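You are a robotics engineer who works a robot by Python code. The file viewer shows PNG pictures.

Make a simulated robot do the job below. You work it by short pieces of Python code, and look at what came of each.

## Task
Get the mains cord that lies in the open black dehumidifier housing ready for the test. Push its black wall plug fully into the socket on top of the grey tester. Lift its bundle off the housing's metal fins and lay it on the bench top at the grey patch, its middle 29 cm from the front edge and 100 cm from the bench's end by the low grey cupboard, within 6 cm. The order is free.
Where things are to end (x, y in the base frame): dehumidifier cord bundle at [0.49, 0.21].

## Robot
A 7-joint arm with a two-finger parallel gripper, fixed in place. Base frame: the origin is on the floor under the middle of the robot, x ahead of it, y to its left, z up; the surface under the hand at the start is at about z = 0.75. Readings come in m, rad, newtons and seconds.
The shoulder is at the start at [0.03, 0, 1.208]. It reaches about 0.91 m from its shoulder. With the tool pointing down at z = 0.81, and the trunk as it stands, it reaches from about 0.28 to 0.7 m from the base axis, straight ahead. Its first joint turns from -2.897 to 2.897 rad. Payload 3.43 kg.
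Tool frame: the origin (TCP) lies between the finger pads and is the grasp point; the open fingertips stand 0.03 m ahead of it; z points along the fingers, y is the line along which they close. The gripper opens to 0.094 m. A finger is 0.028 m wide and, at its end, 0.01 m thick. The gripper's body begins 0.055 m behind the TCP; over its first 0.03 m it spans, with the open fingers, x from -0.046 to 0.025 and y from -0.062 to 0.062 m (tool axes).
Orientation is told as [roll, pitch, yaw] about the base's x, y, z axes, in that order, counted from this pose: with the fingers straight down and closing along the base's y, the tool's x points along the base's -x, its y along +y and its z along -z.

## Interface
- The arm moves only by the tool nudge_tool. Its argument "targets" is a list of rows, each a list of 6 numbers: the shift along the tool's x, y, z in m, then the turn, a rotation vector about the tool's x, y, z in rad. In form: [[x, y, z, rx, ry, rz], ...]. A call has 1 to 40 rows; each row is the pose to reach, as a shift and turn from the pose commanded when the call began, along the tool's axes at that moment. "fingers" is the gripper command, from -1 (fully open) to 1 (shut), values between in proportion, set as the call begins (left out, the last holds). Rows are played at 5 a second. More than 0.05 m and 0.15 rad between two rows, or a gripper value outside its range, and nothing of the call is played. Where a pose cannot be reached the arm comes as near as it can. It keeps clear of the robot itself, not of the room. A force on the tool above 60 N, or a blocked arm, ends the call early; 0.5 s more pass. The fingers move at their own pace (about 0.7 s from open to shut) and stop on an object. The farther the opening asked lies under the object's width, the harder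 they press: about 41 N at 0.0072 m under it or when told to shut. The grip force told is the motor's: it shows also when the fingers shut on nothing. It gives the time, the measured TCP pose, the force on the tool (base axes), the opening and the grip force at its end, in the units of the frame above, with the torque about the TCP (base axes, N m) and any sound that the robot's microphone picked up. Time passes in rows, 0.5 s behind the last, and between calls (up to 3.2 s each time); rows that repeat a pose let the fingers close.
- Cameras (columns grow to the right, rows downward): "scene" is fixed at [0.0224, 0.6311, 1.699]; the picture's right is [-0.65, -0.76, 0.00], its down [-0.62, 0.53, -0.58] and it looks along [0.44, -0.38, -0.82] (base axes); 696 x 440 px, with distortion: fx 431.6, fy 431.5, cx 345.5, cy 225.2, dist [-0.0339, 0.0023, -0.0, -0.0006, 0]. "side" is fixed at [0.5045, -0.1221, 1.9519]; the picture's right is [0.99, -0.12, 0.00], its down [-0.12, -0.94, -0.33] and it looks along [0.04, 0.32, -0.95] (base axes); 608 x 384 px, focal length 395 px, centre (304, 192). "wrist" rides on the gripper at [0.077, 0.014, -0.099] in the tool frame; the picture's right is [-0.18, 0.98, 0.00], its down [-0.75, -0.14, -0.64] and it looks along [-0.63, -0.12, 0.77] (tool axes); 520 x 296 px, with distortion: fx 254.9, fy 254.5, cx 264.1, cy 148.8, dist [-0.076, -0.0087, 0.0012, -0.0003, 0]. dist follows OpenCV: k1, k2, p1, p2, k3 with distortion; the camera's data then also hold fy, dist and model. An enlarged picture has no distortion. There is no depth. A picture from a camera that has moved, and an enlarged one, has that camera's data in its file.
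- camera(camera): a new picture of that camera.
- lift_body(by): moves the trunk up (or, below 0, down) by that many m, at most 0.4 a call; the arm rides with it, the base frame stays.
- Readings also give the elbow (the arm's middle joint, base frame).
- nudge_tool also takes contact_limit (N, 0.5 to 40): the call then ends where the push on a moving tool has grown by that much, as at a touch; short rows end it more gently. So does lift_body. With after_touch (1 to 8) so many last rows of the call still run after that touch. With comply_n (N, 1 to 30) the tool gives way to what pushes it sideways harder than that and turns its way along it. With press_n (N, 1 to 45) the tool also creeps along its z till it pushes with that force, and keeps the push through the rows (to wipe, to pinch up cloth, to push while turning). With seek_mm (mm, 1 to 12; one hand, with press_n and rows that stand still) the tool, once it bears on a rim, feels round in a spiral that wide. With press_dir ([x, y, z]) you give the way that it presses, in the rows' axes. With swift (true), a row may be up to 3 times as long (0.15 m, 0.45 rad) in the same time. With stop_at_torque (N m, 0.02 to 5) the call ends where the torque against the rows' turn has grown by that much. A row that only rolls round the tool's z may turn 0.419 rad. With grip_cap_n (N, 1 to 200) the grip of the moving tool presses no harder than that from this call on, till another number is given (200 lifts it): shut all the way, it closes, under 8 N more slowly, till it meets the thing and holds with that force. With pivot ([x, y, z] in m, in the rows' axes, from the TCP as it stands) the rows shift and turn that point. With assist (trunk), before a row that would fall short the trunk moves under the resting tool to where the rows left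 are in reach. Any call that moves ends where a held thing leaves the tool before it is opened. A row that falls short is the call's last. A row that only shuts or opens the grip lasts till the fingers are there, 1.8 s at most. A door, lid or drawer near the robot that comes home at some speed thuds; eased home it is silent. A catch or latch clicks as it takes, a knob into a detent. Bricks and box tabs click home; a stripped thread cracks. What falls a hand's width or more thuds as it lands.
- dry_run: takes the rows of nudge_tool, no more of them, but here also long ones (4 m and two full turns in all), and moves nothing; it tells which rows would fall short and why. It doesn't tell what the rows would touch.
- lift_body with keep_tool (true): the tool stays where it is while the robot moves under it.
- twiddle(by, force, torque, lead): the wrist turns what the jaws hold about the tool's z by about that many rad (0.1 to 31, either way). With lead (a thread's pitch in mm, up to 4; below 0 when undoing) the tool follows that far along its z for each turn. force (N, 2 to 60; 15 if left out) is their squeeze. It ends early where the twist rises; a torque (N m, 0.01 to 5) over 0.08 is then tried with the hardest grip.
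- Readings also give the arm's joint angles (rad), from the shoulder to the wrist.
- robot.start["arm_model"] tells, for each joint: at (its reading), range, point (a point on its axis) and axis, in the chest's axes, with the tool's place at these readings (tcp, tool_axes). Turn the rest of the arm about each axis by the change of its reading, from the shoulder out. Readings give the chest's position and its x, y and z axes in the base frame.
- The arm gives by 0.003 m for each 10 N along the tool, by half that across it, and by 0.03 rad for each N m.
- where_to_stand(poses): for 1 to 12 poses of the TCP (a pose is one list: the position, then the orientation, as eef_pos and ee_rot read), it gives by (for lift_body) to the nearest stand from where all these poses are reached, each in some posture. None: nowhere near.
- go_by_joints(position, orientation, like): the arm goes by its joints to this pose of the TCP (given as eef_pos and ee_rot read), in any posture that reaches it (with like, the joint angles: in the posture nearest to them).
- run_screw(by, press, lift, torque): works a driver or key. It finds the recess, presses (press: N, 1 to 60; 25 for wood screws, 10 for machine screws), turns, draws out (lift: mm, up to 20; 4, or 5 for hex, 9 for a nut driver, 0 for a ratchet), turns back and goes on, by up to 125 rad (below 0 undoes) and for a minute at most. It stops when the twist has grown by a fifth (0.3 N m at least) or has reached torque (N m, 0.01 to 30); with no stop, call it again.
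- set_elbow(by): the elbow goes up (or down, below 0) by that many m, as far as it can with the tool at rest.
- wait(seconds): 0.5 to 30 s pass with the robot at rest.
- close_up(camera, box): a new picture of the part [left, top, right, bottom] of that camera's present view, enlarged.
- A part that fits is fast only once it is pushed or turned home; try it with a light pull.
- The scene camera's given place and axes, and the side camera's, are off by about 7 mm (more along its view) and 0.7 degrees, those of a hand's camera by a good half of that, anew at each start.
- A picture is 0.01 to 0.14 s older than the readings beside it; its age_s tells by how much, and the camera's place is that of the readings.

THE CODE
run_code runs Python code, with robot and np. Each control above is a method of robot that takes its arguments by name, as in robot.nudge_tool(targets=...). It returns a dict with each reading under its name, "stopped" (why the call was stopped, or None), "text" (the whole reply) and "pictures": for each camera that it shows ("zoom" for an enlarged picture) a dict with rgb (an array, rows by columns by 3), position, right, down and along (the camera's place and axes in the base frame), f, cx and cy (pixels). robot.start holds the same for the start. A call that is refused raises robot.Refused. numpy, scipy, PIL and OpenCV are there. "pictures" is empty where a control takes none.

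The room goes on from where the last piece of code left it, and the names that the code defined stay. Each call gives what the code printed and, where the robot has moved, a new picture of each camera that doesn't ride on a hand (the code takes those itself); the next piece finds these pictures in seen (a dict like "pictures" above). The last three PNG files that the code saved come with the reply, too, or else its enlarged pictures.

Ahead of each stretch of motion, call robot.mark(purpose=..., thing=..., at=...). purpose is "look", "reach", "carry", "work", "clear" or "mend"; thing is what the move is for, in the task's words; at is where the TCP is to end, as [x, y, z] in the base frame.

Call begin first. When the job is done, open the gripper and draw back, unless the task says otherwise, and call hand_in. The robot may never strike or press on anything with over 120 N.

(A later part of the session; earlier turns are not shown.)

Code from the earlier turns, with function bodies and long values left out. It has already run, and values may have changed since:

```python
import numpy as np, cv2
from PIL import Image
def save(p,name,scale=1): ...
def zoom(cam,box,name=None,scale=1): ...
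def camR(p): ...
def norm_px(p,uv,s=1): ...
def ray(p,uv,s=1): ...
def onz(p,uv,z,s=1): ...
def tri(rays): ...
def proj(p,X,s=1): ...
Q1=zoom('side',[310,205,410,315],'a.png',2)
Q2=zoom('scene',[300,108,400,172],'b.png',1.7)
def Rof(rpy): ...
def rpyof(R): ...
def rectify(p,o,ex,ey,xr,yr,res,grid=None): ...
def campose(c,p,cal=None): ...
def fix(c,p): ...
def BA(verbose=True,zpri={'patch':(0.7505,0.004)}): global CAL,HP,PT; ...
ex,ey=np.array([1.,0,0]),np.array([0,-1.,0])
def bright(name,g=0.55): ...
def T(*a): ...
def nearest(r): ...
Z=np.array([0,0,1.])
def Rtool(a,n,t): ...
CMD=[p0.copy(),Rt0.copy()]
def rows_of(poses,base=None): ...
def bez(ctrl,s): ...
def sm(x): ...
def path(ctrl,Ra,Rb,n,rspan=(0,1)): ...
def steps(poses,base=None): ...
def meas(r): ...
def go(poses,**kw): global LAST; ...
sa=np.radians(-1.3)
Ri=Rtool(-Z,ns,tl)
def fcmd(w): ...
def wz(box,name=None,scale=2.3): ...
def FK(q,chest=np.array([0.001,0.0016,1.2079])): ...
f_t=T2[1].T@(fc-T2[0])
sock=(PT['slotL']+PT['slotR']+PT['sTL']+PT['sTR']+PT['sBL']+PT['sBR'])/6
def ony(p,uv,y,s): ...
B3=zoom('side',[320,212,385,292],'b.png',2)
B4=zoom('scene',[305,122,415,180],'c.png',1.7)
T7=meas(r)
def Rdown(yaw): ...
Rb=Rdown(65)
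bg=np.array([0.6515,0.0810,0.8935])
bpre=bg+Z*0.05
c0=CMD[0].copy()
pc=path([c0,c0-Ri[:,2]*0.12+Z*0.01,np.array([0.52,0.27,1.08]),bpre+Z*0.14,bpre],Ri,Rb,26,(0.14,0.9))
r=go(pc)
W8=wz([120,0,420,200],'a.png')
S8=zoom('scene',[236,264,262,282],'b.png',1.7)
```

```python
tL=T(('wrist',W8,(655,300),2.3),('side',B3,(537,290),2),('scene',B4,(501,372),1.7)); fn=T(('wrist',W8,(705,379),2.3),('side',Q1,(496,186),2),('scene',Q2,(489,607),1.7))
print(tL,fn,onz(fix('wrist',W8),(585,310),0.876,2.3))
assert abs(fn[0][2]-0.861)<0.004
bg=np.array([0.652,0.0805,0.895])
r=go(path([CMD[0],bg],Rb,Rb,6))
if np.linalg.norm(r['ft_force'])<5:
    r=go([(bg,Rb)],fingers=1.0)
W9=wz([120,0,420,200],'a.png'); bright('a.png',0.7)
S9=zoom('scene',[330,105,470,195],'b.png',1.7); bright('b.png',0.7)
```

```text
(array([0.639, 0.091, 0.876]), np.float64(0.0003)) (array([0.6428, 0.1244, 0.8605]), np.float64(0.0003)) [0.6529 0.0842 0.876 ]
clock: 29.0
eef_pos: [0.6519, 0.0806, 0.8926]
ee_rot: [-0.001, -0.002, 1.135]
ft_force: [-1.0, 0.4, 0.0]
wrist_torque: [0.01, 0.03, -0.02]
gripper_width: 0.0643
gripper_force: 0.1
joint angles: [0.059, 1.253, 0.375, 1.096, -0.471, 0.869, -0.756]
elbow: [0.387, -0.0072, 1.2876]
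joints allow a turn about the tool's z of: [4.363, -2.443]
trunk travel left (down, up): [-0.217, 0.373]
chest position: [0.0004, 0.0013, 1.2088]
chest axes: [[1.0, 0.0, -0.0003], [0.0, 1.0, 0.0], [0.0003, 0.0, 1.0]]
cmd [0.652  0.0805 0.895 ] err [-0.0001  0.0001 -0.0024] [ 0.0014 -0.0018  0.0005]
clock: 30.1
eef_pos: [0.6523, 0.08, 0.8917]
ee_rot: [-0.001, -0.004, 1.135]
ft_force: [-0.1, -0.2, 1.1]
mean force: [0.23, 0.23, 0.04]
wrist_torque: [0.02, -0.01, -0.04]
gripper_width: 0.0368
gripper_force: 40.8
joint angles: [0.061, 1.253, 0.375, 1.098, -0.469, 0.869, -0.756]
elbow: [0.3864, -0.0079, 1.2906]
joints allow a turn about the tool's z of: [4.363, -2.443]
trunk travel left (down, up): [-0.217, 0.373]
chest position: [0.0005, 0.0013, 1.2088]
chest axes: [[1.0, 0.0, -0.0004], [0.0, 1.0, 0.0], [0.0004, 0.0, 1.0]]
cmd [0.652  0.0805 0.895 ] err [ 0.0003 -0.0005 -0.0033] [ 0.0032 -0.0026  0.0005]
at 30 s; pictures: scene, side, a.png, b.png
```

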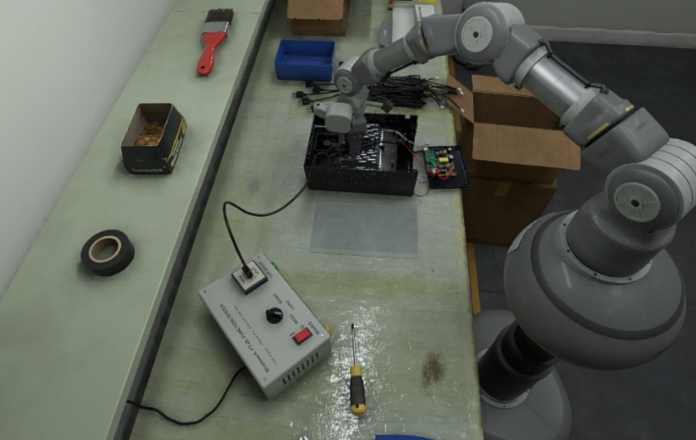

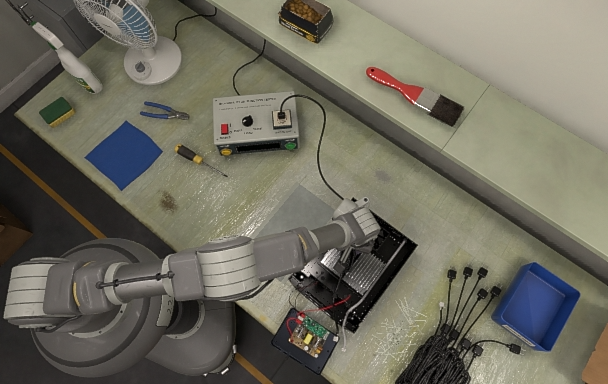

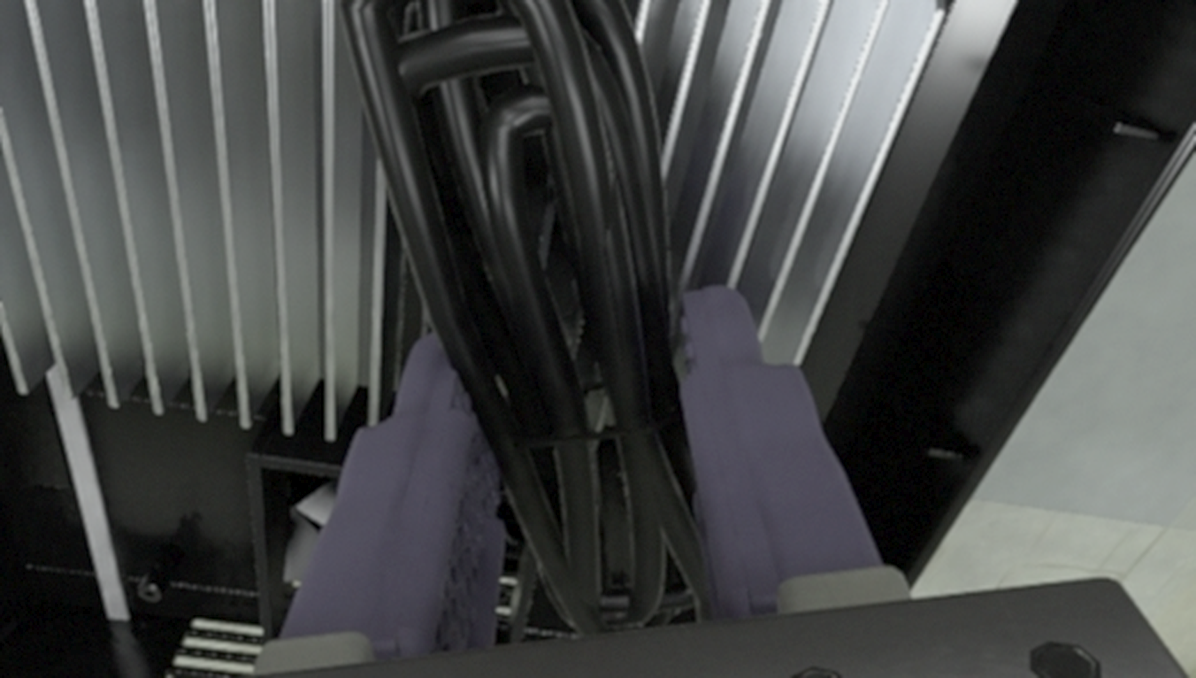

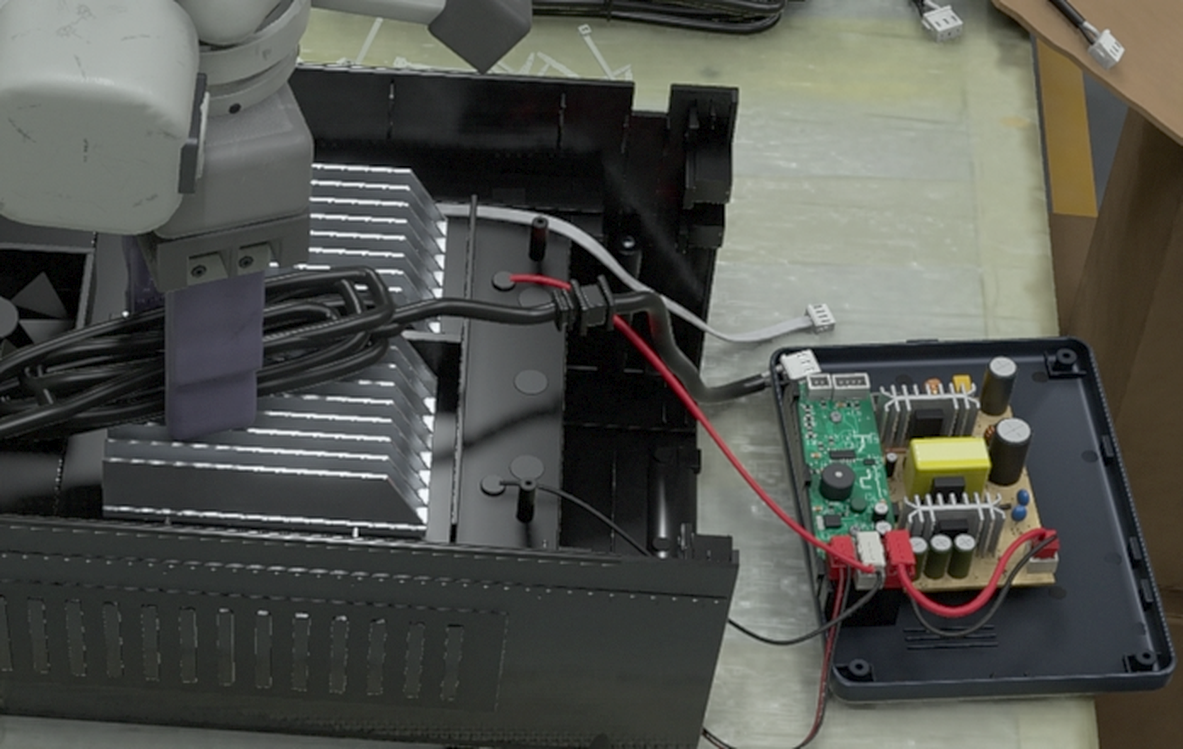

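```python
place=np.array([0.489,0.209,0.7825])
robot.mark(purpose='carry',thing='dehumidifier cord bundle',at=[float(v) for v in place])
top=np.array([0.615,0.098,1.085]); Rm=Rdown(60)
pd=path([bg,bg+Z*0.14,top],Rb,Rm,12,(0.3,1)); print(steps(pd))
r=go(pd)
S10=zoom('scene',[300,50,480,205],'a.png',1.7); bright('a.png',0.7)
D10=zoom('side',[260,190,420,360],'b.png',2); bright('b.png',0.7)
```

```text
(np.float64(0.024468636837561345), 0.015430173038228714)
clock: 33.0
eef_pos: [0.6154, 0.0972, 1.0819]
ee_rot: [-0.001, 0.002, 1.051]
ft_force: [0.1, -0.4, -2.1]
wrist_torque: [0.04, -0.02, 0.0]
gripper_width: 0.0368
gripper_force: 41.3
joint angles: [0.079, 0.845, 0.422, 1.318, -0.363, 1.056, -0.656]
elbow: [0.3248, -0.0063, 1.4237]
joints allow a turn about the tool's z of: [4.363, -2.618]
trunk travel left (down, up): [-0.217, 0.373]
chest position: [0.0004, 0.0013, 1.2088]
chest axes: [[1.0, 0.0, -0.0004], [0.0, 1.0, 0.0], [0.0004, 0.0, 1.0]]
cmd [0.615 0.098 1.085] err [ 0.0004 -0.0008 -0.0031] [-0.0022  0.0001  0.0038]
at 33 s; pictures: scene, side, a.png, b.png
```

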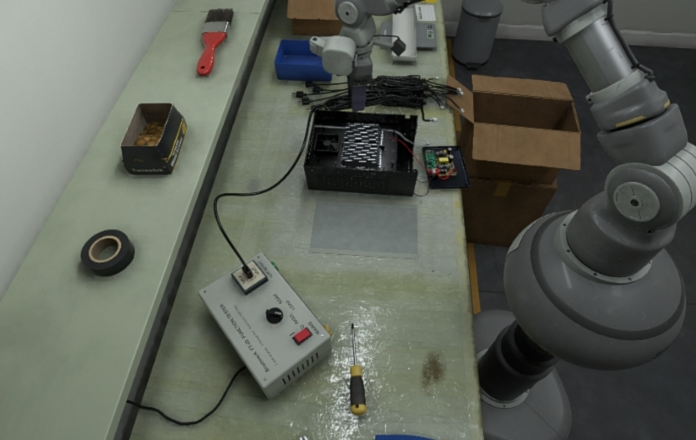

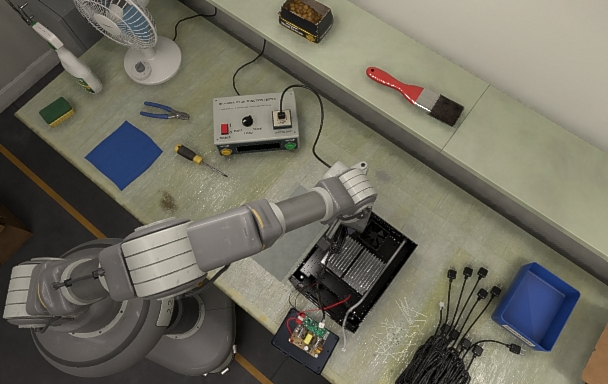

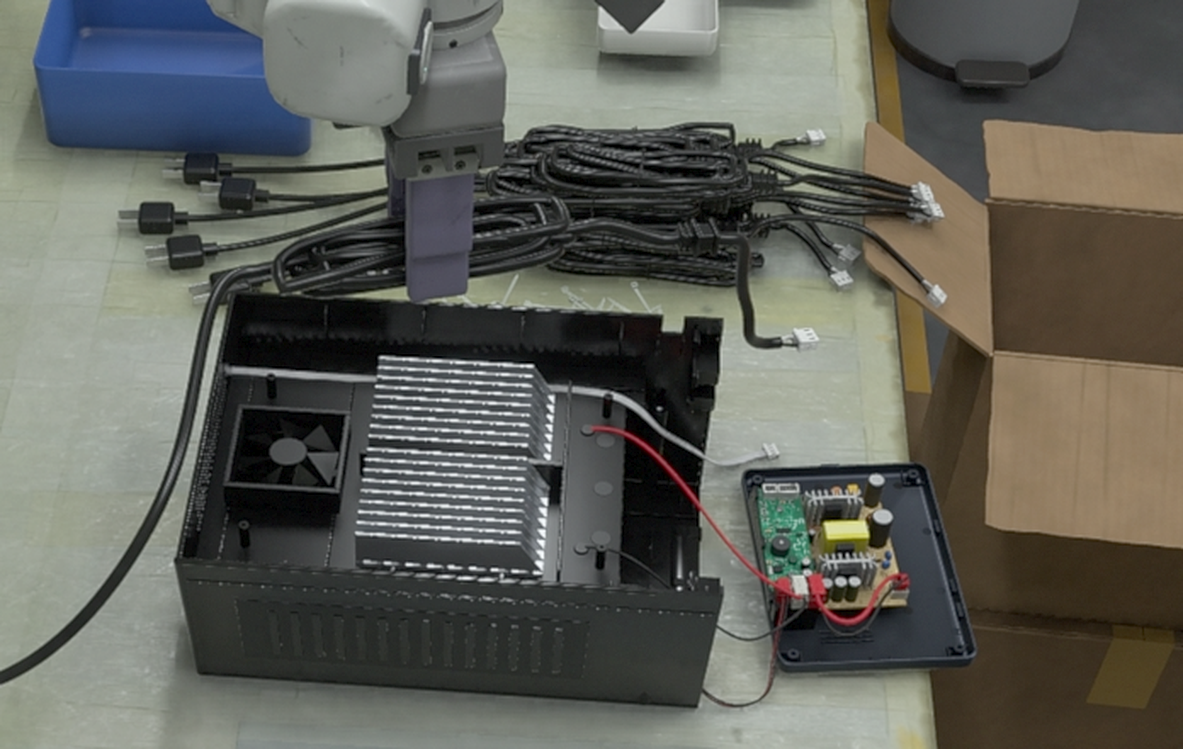

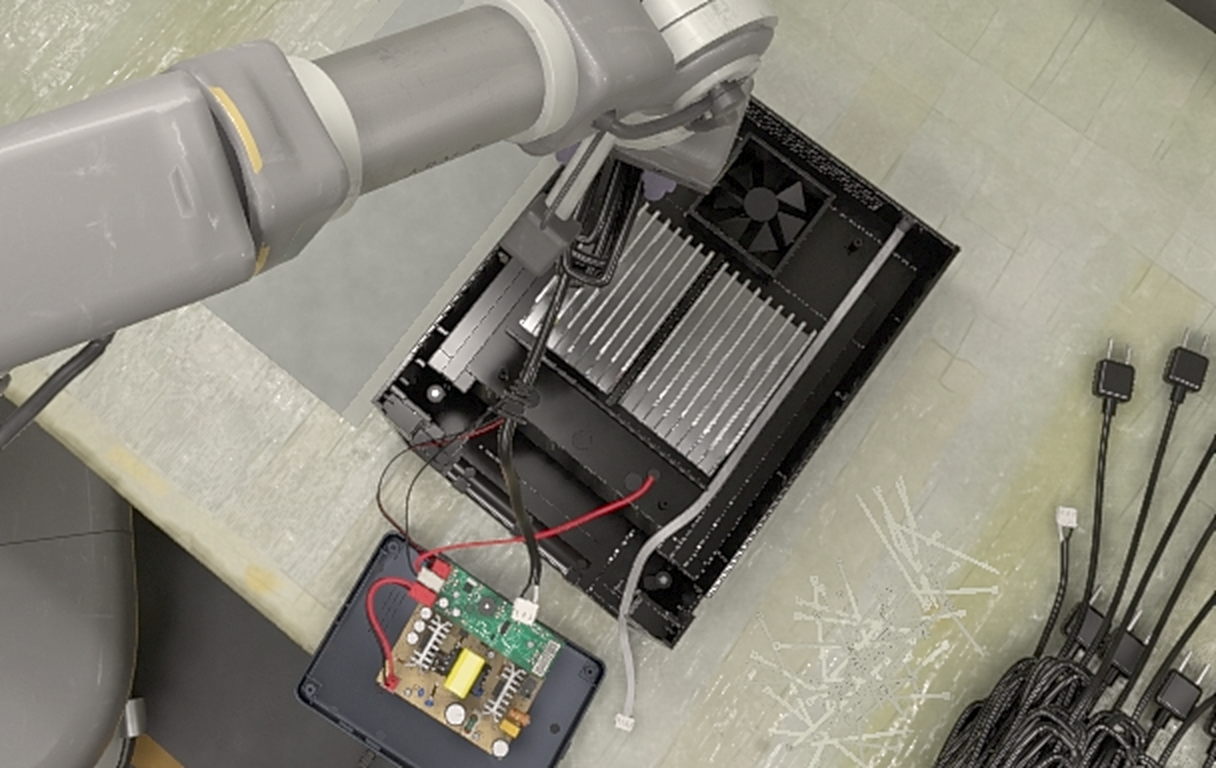

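```python
T10=meas(LAST)
cn=T(('side',D10,(525,610),2),('scene',S10,(805,339),1.7)); gr=T(('side',D10,(516,401),2),('scene',S10,(703,237),1.7)); print(cn,gr)
cn_t=T10[1].T@(cn[0]-T10[0]); gr_t=T10[1].T@(gr[0]-T10[0]); print(cn_t,gr_t)
Rp=Rdown(43); ppre=place+Z*0.014
pe=path([top,np.array([0.50,0.18,1.09]),np.array([0.462,0.185,1.0]),ppre+Z*0.08+np.array([-.008,-.008,0]),ppre],Rm,Rp,22,(0,0.55)); print(steps(pe))
hn=np.array([-0.695,0.719,0]); hc=np.array([0.4709,0.0112,0])
for q,Q in pe[::2]:
    c=q+Q@cn_t; print(q,'conn',c,'off wall %.3f'%((c-hc)@hn))
print(robot.dry_run(targets=rows_of(pe))['text'])
```

```text
(array([ 0.5418, -0.1178,  0.9283]), np.float64(0.0003)) (array([ 0.5459, -0.0196,  1.0473]), np.float64(0.0014))
[ 0.2228 -0.0427  0.1541] [0.1358 0.0023 0.0349]
(np.float64(0.026576719345096485), 0.03649449919117998)
[0.6131 0.0994 1.0851] conn [ 0.5374 -0.1145  0.931 ] off wall -0.137
[0.5988 0.1094 1.085 ] conn [ 0.5146 -0.1013  0.9309] off wall -0.111
[0.5728 0.127  1.0814] conn [ 0.4753 -0.0779  0.9273] off wall -0.067
[0.5396 0.1485 1.0674] conn [ 0.4274 -0.0487  0.9134] off wall -0.013
[0.5082 0.1685 1.0358] conn [ 0.3834 -0.0209  0.8817] off wall 0.038
[0.4887 0.1827 0.9892] conn [ 0.3561 -0.0014  0.8351] off wall 0.071
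[0.4812 0.192  0.9379] conn [0.3473 0.0089 0.7838] off wall 0.084
[0.4809 0.1986 0.8891] conn [0.347  0.0154 0.7351] off wall 0.089
[0.4838 0.2035 0.8474] conn [0.3499 0.0203 0.6933] off wall 0.091
[0.4869 0.207  0.8161] conn [0.3531 0.0238 0.662 ] off wall 0.091
[0.4888 0.2088 0.7988] conn [0.3549 0.0256 0.6448] off wall 0.091
every row is in reach
at 33 s; pictures: scene, side
```

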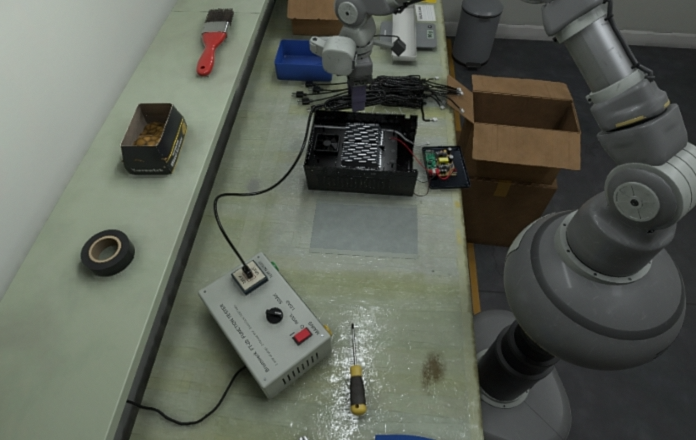

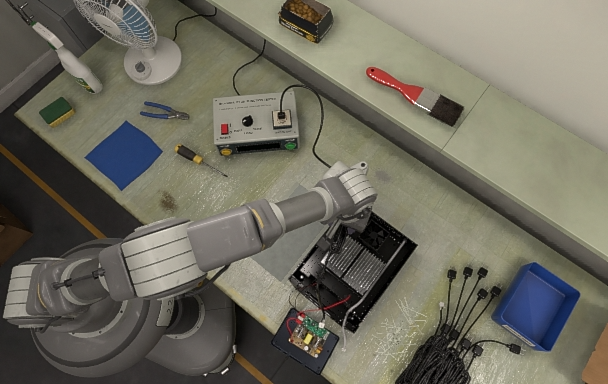

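```python
place=np.array([0.493,0.213,0.7825]); ppre=place+Z*0.014
robot.mark(purpose='carry',thing='dehumidifier cord bundle',at=[float(v) for v in place])
pe=path([top,np.array([0.50,0.18,1.10]),np.array([0.462,0.185,1.01]),ppre+Z*0.08+np.array([-.008,-.008,0]),ppre],Rm,Rp,22,(0,0.55))
r=go(pe)
S11=zoom('scene',[200,140,490,310],'a.png',1.7); bright('a.png',0.8)
W11=wz([120,0,420,200],'b.png'); bright('b.png',0.7)
```

```text
clock: 37.9
eef_pos: [0.4921, 0.2125, 0.7945]
ee_rot: [0.001, 0.004, 0.751]
ft_force: [0.1, 0.5, -1.3]
wrist_torque: [-0.02, 0.0, 0.04]
gripper_width: 0.0368
gripper_force: 41.0
joint angles: [-0.305, 1.22, 0.175, 1.564, -0.436, 0.4, 0.023]
elbow: [0.3649, 0.1124, 1.3006]
joints allow a turn about the tool's z of: [4.189, -3.491]
trunk travel left (down, up): [-0.217, 0.373]
chest position: [-0.0001, 0.0008, 1.2074]
chest axes: [[1.0, 0.0, -0.0003], [0.0, 1.0, -0.0001], [0.0003, 0.0001, 1.0]]
cmd [0.493  0.213  0.7965] err [-0.0009 -0.0005 -0.002 ] [-0.002   0.0036  0.0005]
at 38 s; pictures: scene, side, a.png, b.png
```

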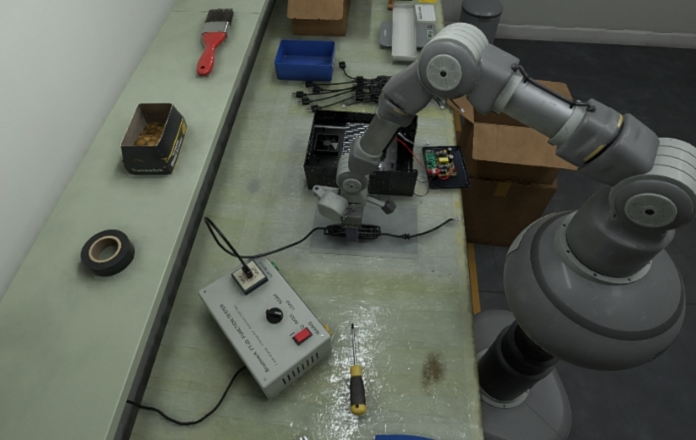

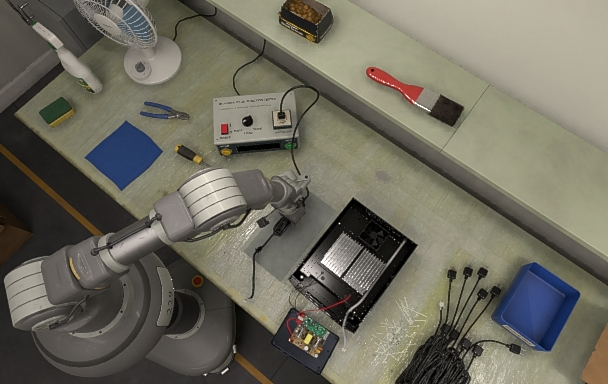

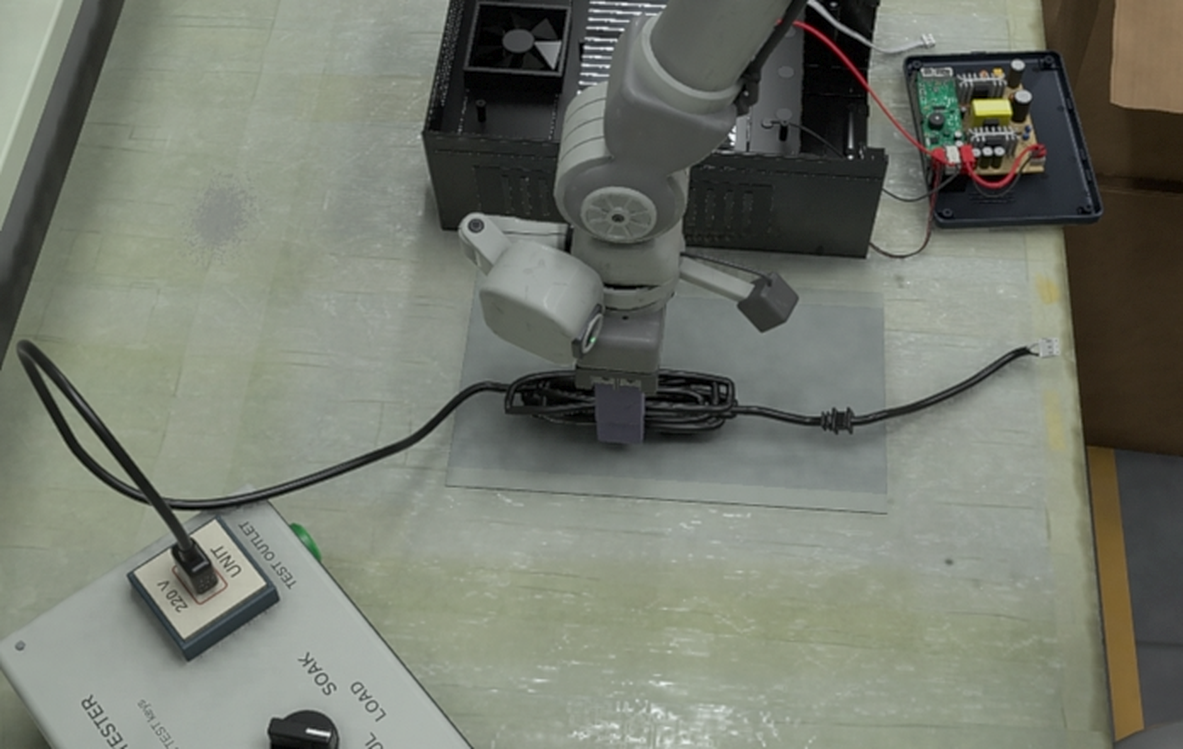

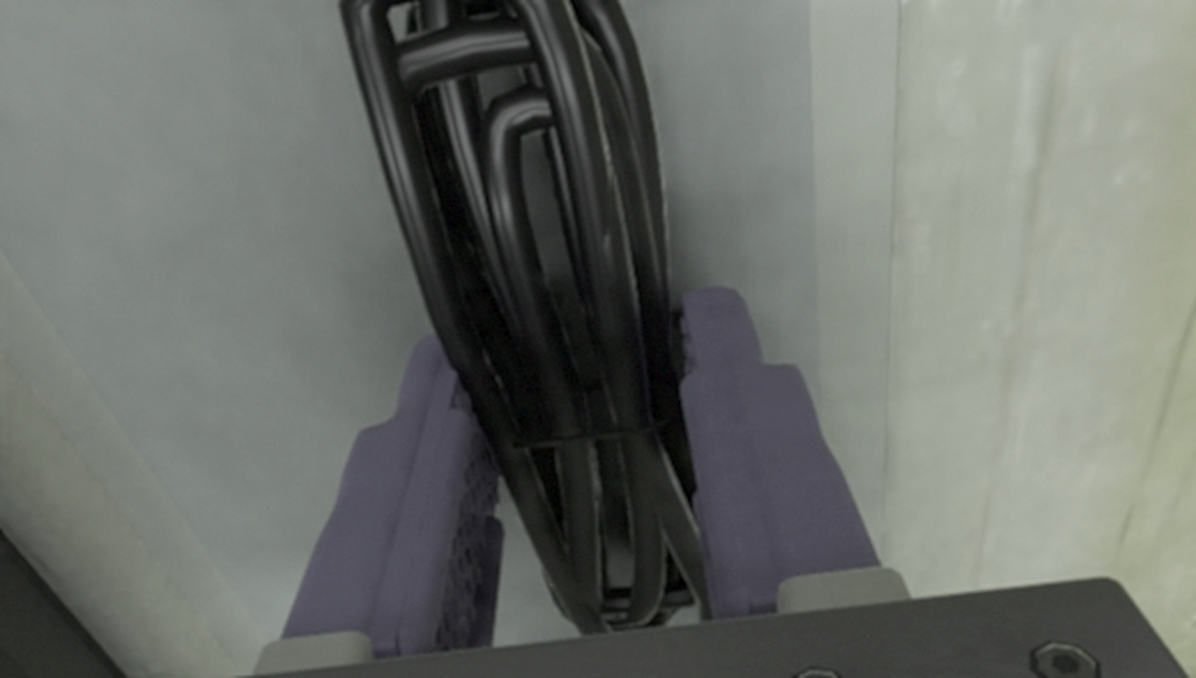

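```python
c0=CMD[0].copy()
r=go([(c0-Z*d,Rp) for d in (0.003,0.006,0.009,0.011,0.0125,0.0135)],contact_limit=4)
```

```text
clock: 39.9
eef_pos: [0.4937, 0.2123, 0.7839]
ee_rot: [0.0, -0.002, 0.751]
ft_force: [0.3, 0.8, 1.3]
wrist_torque: [0.02, 0.0, 0.01]
gripper_width: 0.0368
gripper_force: 41.0
joint angles: [-0.309, 1.25, 0.169, 1.545, -0.44, 0.382, 0.023]
elbow: [0.3679, 0.114, 1.2833]
joints allow a turn about the tool's z of: [4.189, -3.491]
trunk travel left (down, up): [-0.217, 0.373]
chest position: [-0.0002, 0.0008, 1.2074]
chest axes: [[1.0, 0.0, -0.0002], [0.0, 1.0, -0.0001], [0.0002, 0.0001, 1.0]]
stopped in row 6: the force on the tool changed by as much as was asked; the commanded pose now lies on the row's line, as far along as the tool got
cmd [0.4937 0.2123 0.7839] err [0. 0. 0.] [0. 0. 0.]
at 40 s; pictures: scene, side
```

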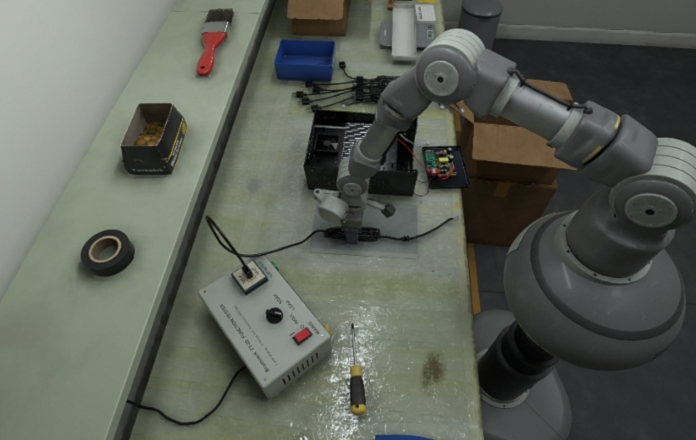

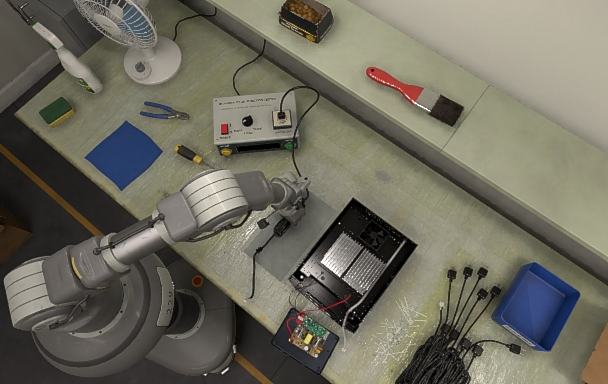

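```python
end=np.array([0.39,0.17,1.04]); c0=CMD[0].copy(); Rc=CMD[1]
robot.mark(purpose='clear',thing='dehumidifier cord bundle',at=[float(v) for v in end])
r=go([(c0,Rc)],fingers=-1.0)
assert r['gripper_width']>0.06
r=go(path([c0,c0+Z*0.16,end],Rc,Rc,12))
E1=zoom('scene',[236,264,262,282]); E1b=zoom('side',[266,102,298,126])
E2=zoom('scene',[305,195,425,271],'b.png',1.7); bright('b.png',0.7)
E3=zoom('side',[250,185,345,255],'c.png',2); bright('c.png',0.7)
im=np.zeros((440,696+608,3),np.uint8); im[:E1['rgb'].shape[0],:696]=E1['rgb'][:440,:696]; im[:384,696:]=E1b['rgb'][:384,:608]; Image.fromarray(im).save('a.png')
```

```text
clock: 41.0
eef_pos: [0.4938, 0.2119, 0.7835]
ee_rot: [0.0, -0.002, 0.751]
ft_force: [-1.0, -0.2, -0.5]
mean force: [0.1, -0.03, 0.33]
wrist_torque: [0.03, 0.0, 0.02]
gripper_width: 0.0941
gripper_force: 0.1
joint angles: [-0.307, 1.25, 0.169, 1.545, -0.44, 0.384, 0.021]
elbow: [0.3684, 0.1128, 1.2842]
joints allow a turn about the tool's z of: [4.189, -3.491]
trunk travel left (down, up): [-0.217, 0.373]
chest position: [-0.0, 0.0008, 1.2074]
chest axes: [[1.0, 0.0, -0.0003], [0.0, 1.0, -0.0001], [0.0003, 0.0001, 1.0]]
cmd [0.4937 0.2123 0.7839] err [ 0.0001 -0.0004 -0.0004] [0. 0. 0.]
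clock: 43.8
eef_pos: [0.3897, 0.1702, 1.0403]
ee_rot: [0.0, -0.002, 0.751]
ft_force: [-0.1, -0.2, -0.3]
wrist_torque: [0.04, -0.03, -0.01]
gripper_width: 0.0941
gripper_force: 0.0
joint angles: [-0.161, 0.483, 0.333, 2.152, -0.298, 0.545, -0.035]
elbow: [0.2251, 0.0437, 1.5126]
joints allow a turn about the tool's z of: [4.363, -3.665]
trunk travel left (down, up): [-0.217, 0.373]
chest position: [-0.0002, 0.0007, 1.2074]
chest axes: [[1.0, 0.0, -0.0001], [0.0, 1.0, 0.0], [0.0001, 0.0, 1.0]]
cmd [0.39 0.17 1.04] err [-0.0003  0.0002  0.0003] [-0.  0. -0.]
at 44 s; pictures: scene, side, b.png, c.png, a.png
```

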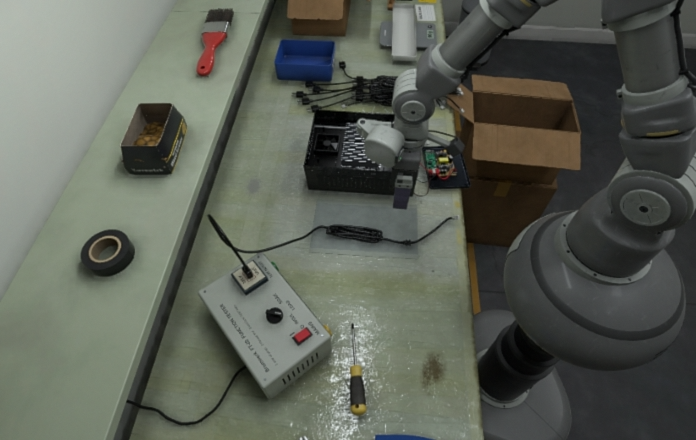

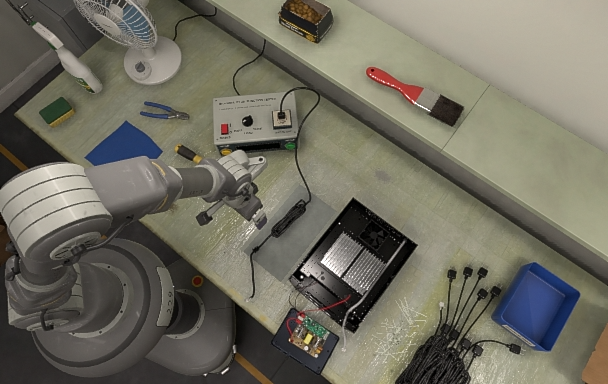

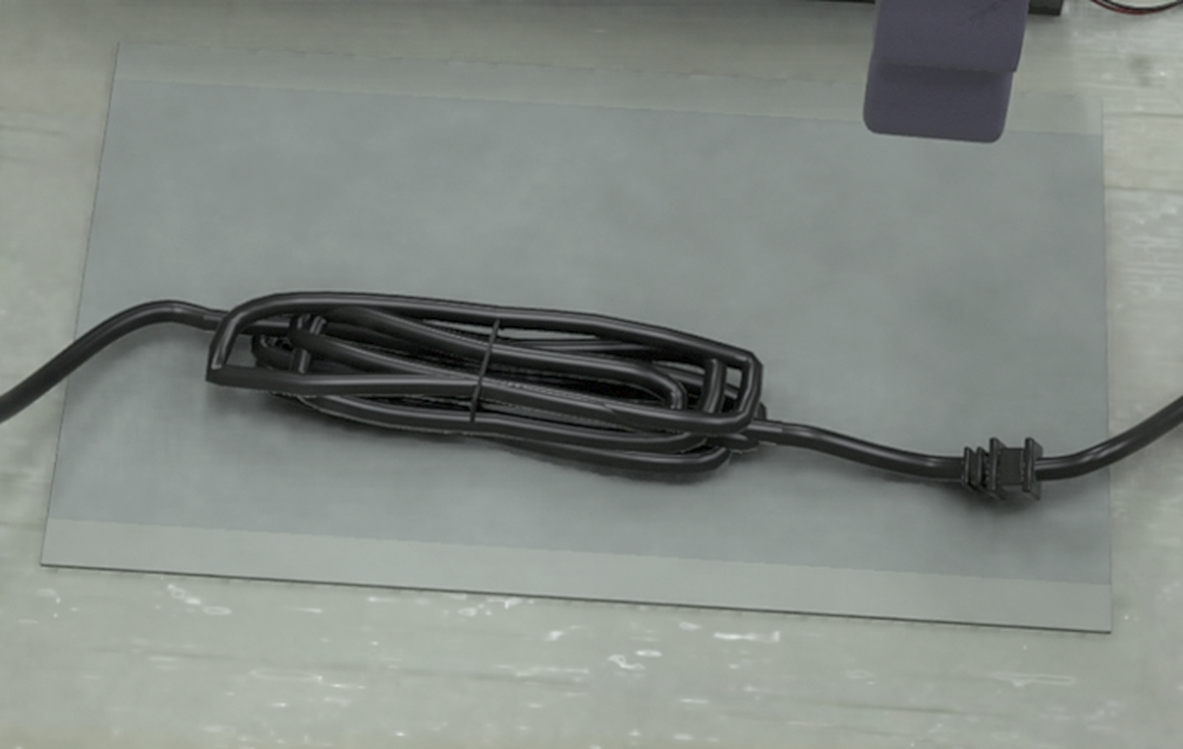

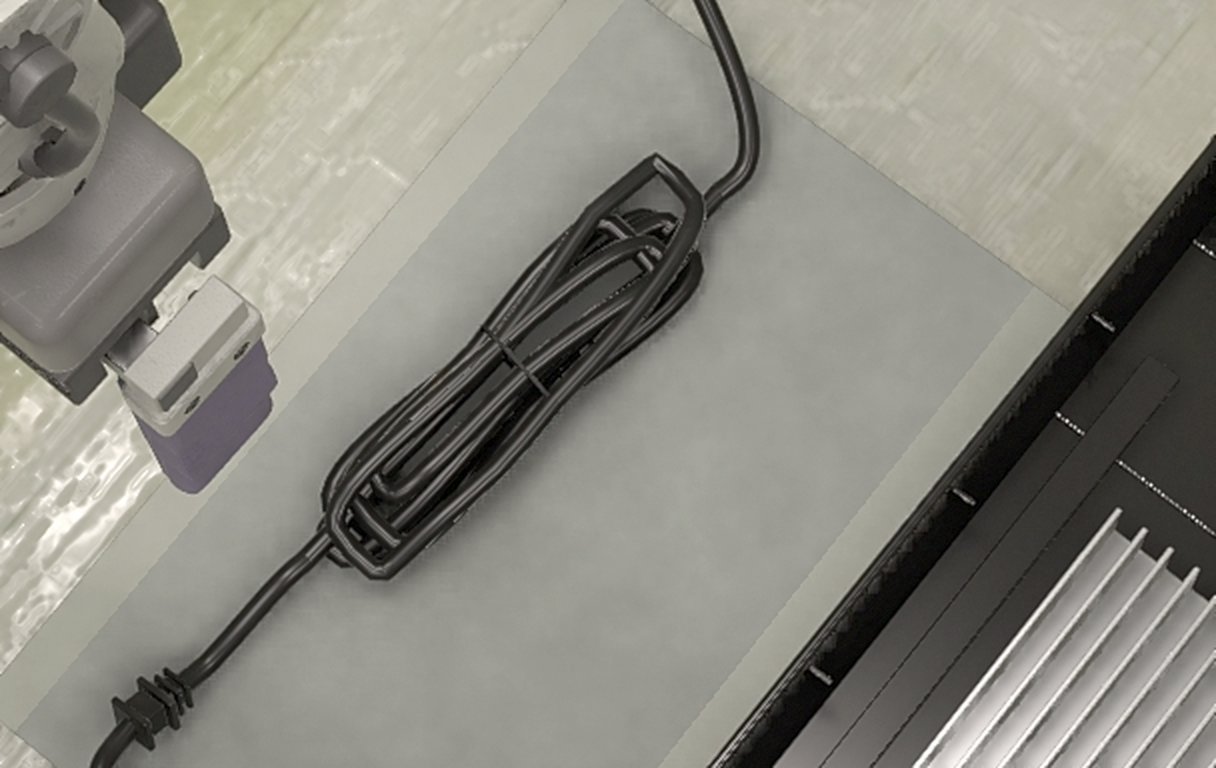

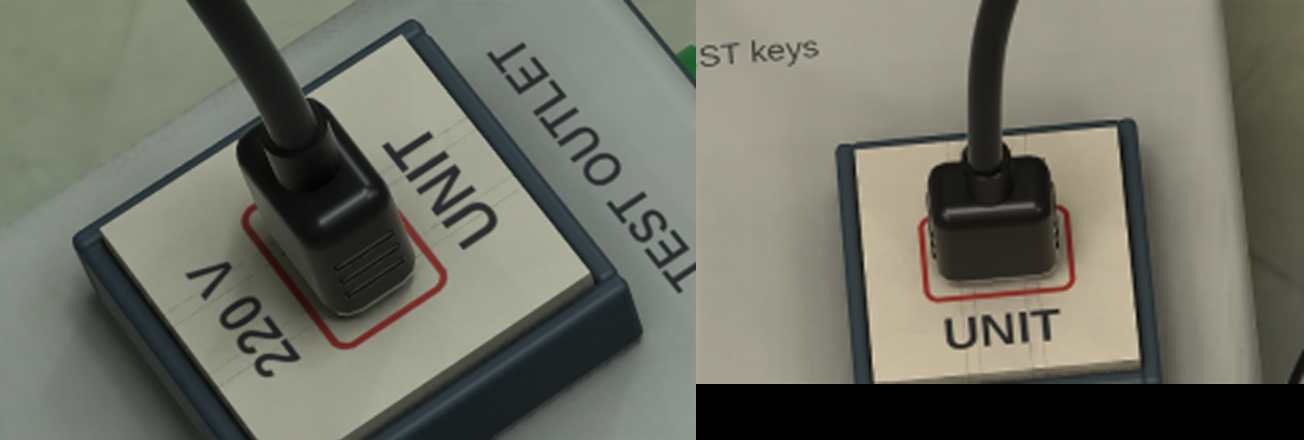

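```python
m=T(('side',E3,(517,362),2),('scene',E2,(488,358),1.7)); print('bundle tie',m,np.linalg.norm(m[0][:2]-[0.49,0.21]))
def ony2(p,uv,x,s):
    o,d=ray(p,uv,s); return o+d*(x-o[0])/d[0]
print('middle rib (12.5 mm behind the face)',ony2(fix('scene',E1),(628,447),sock[0]-0.012,1.7)-sock)
g=lambda p:cv2.cvtColor(np.asarray(p['rgb']).astype(np.uint8),cv2.COLOR_RGB2GRAY)[190:320,300:420].astype(np.float32)
print('plug shift px',cv2.phaseCorrelate(g(S8),g(E1)))
zoom('side',[200,80,330,165],'a.png',2)
```

```text
bundle tie (array([0.4913, 0.2093, 0.7695]), np.float64(0.0001)) 0.0014702127840455625
middle rib (12.5 mm behind the face) [-0.012   0.0005  0.0137]
plug shift px ((0.04407564889556426, 0.4843407157271429), 0.9769646044130679)
at 44 s; pictures: a.png
```

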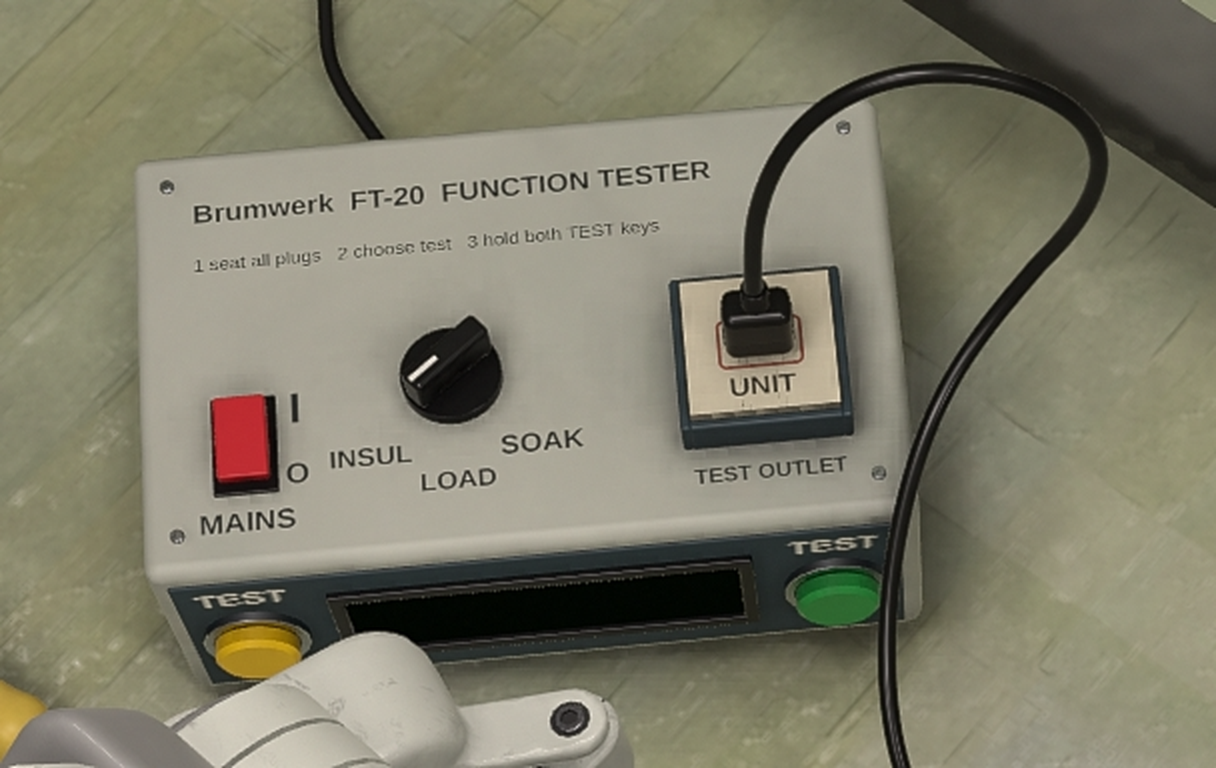

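```python
sc0=np.array([0.50595,0.5074,sock[2]]); ux=np.array([np.cos(sa),np.sin(sa),0]); uy=np.cross(Z,ux)
outs=[]
for c,p in (('scene',E1),('side',E1b)):
    s=4; q=fix(c,p); im=cv2.resize((255*(np.asarray(p['rgb'])/255.)**0.55).astype(np.uint8),None,fx=s,fy=s,interpolation=cv2.INTER_CUBIC)
    for hgt in (0.025,0.035):
        for t in np.linspace(0,2*np.pi,24): cv2.circle(im,tuple(int(v) for v in proj(q,sc0+Z*hgt+0.0044*(ux*np.cos(t)+uy*np.sin(t)),s)),2,(255,255,0),-1)
    for sx in (-1,1):
        for hgt in (0.0085,0.0125,0.0165):
            for y in np.linspace(-.005,.005,5): cv2.circle(im,tuple(int(v) for v in proj(q,sc0+Z*hgt+ux*sx*0.0117+uy*y,s)),2,(0,255,255),-1)
    u,v=proj(q,sc0+Z*0.018,s).astype(int); outs.append(cv2.resize(im[v-500:v+500,u-500:u+500],(700,700)))
Image.fromarray(np.hstack(outs)).save('a.png')
```

```text
at 44 s; pictures: a.png
```

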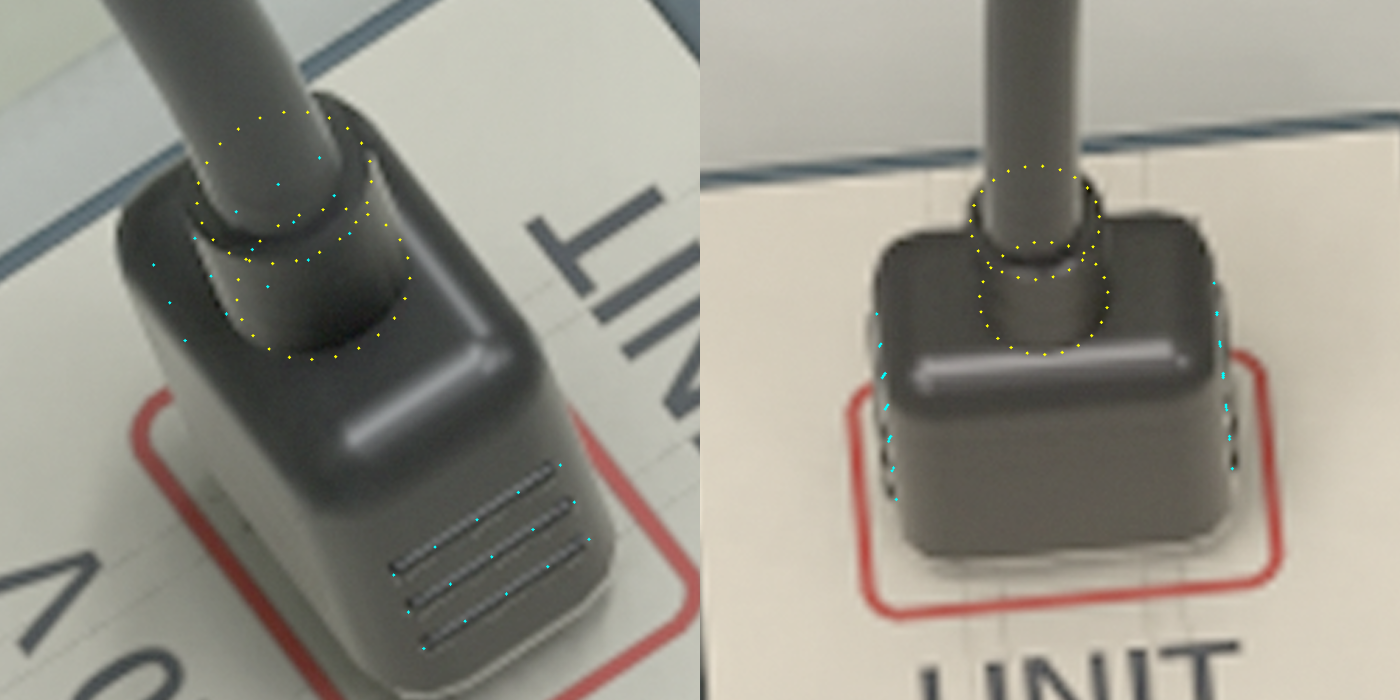

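Request:
hand_in()

```text
Handed in.
```

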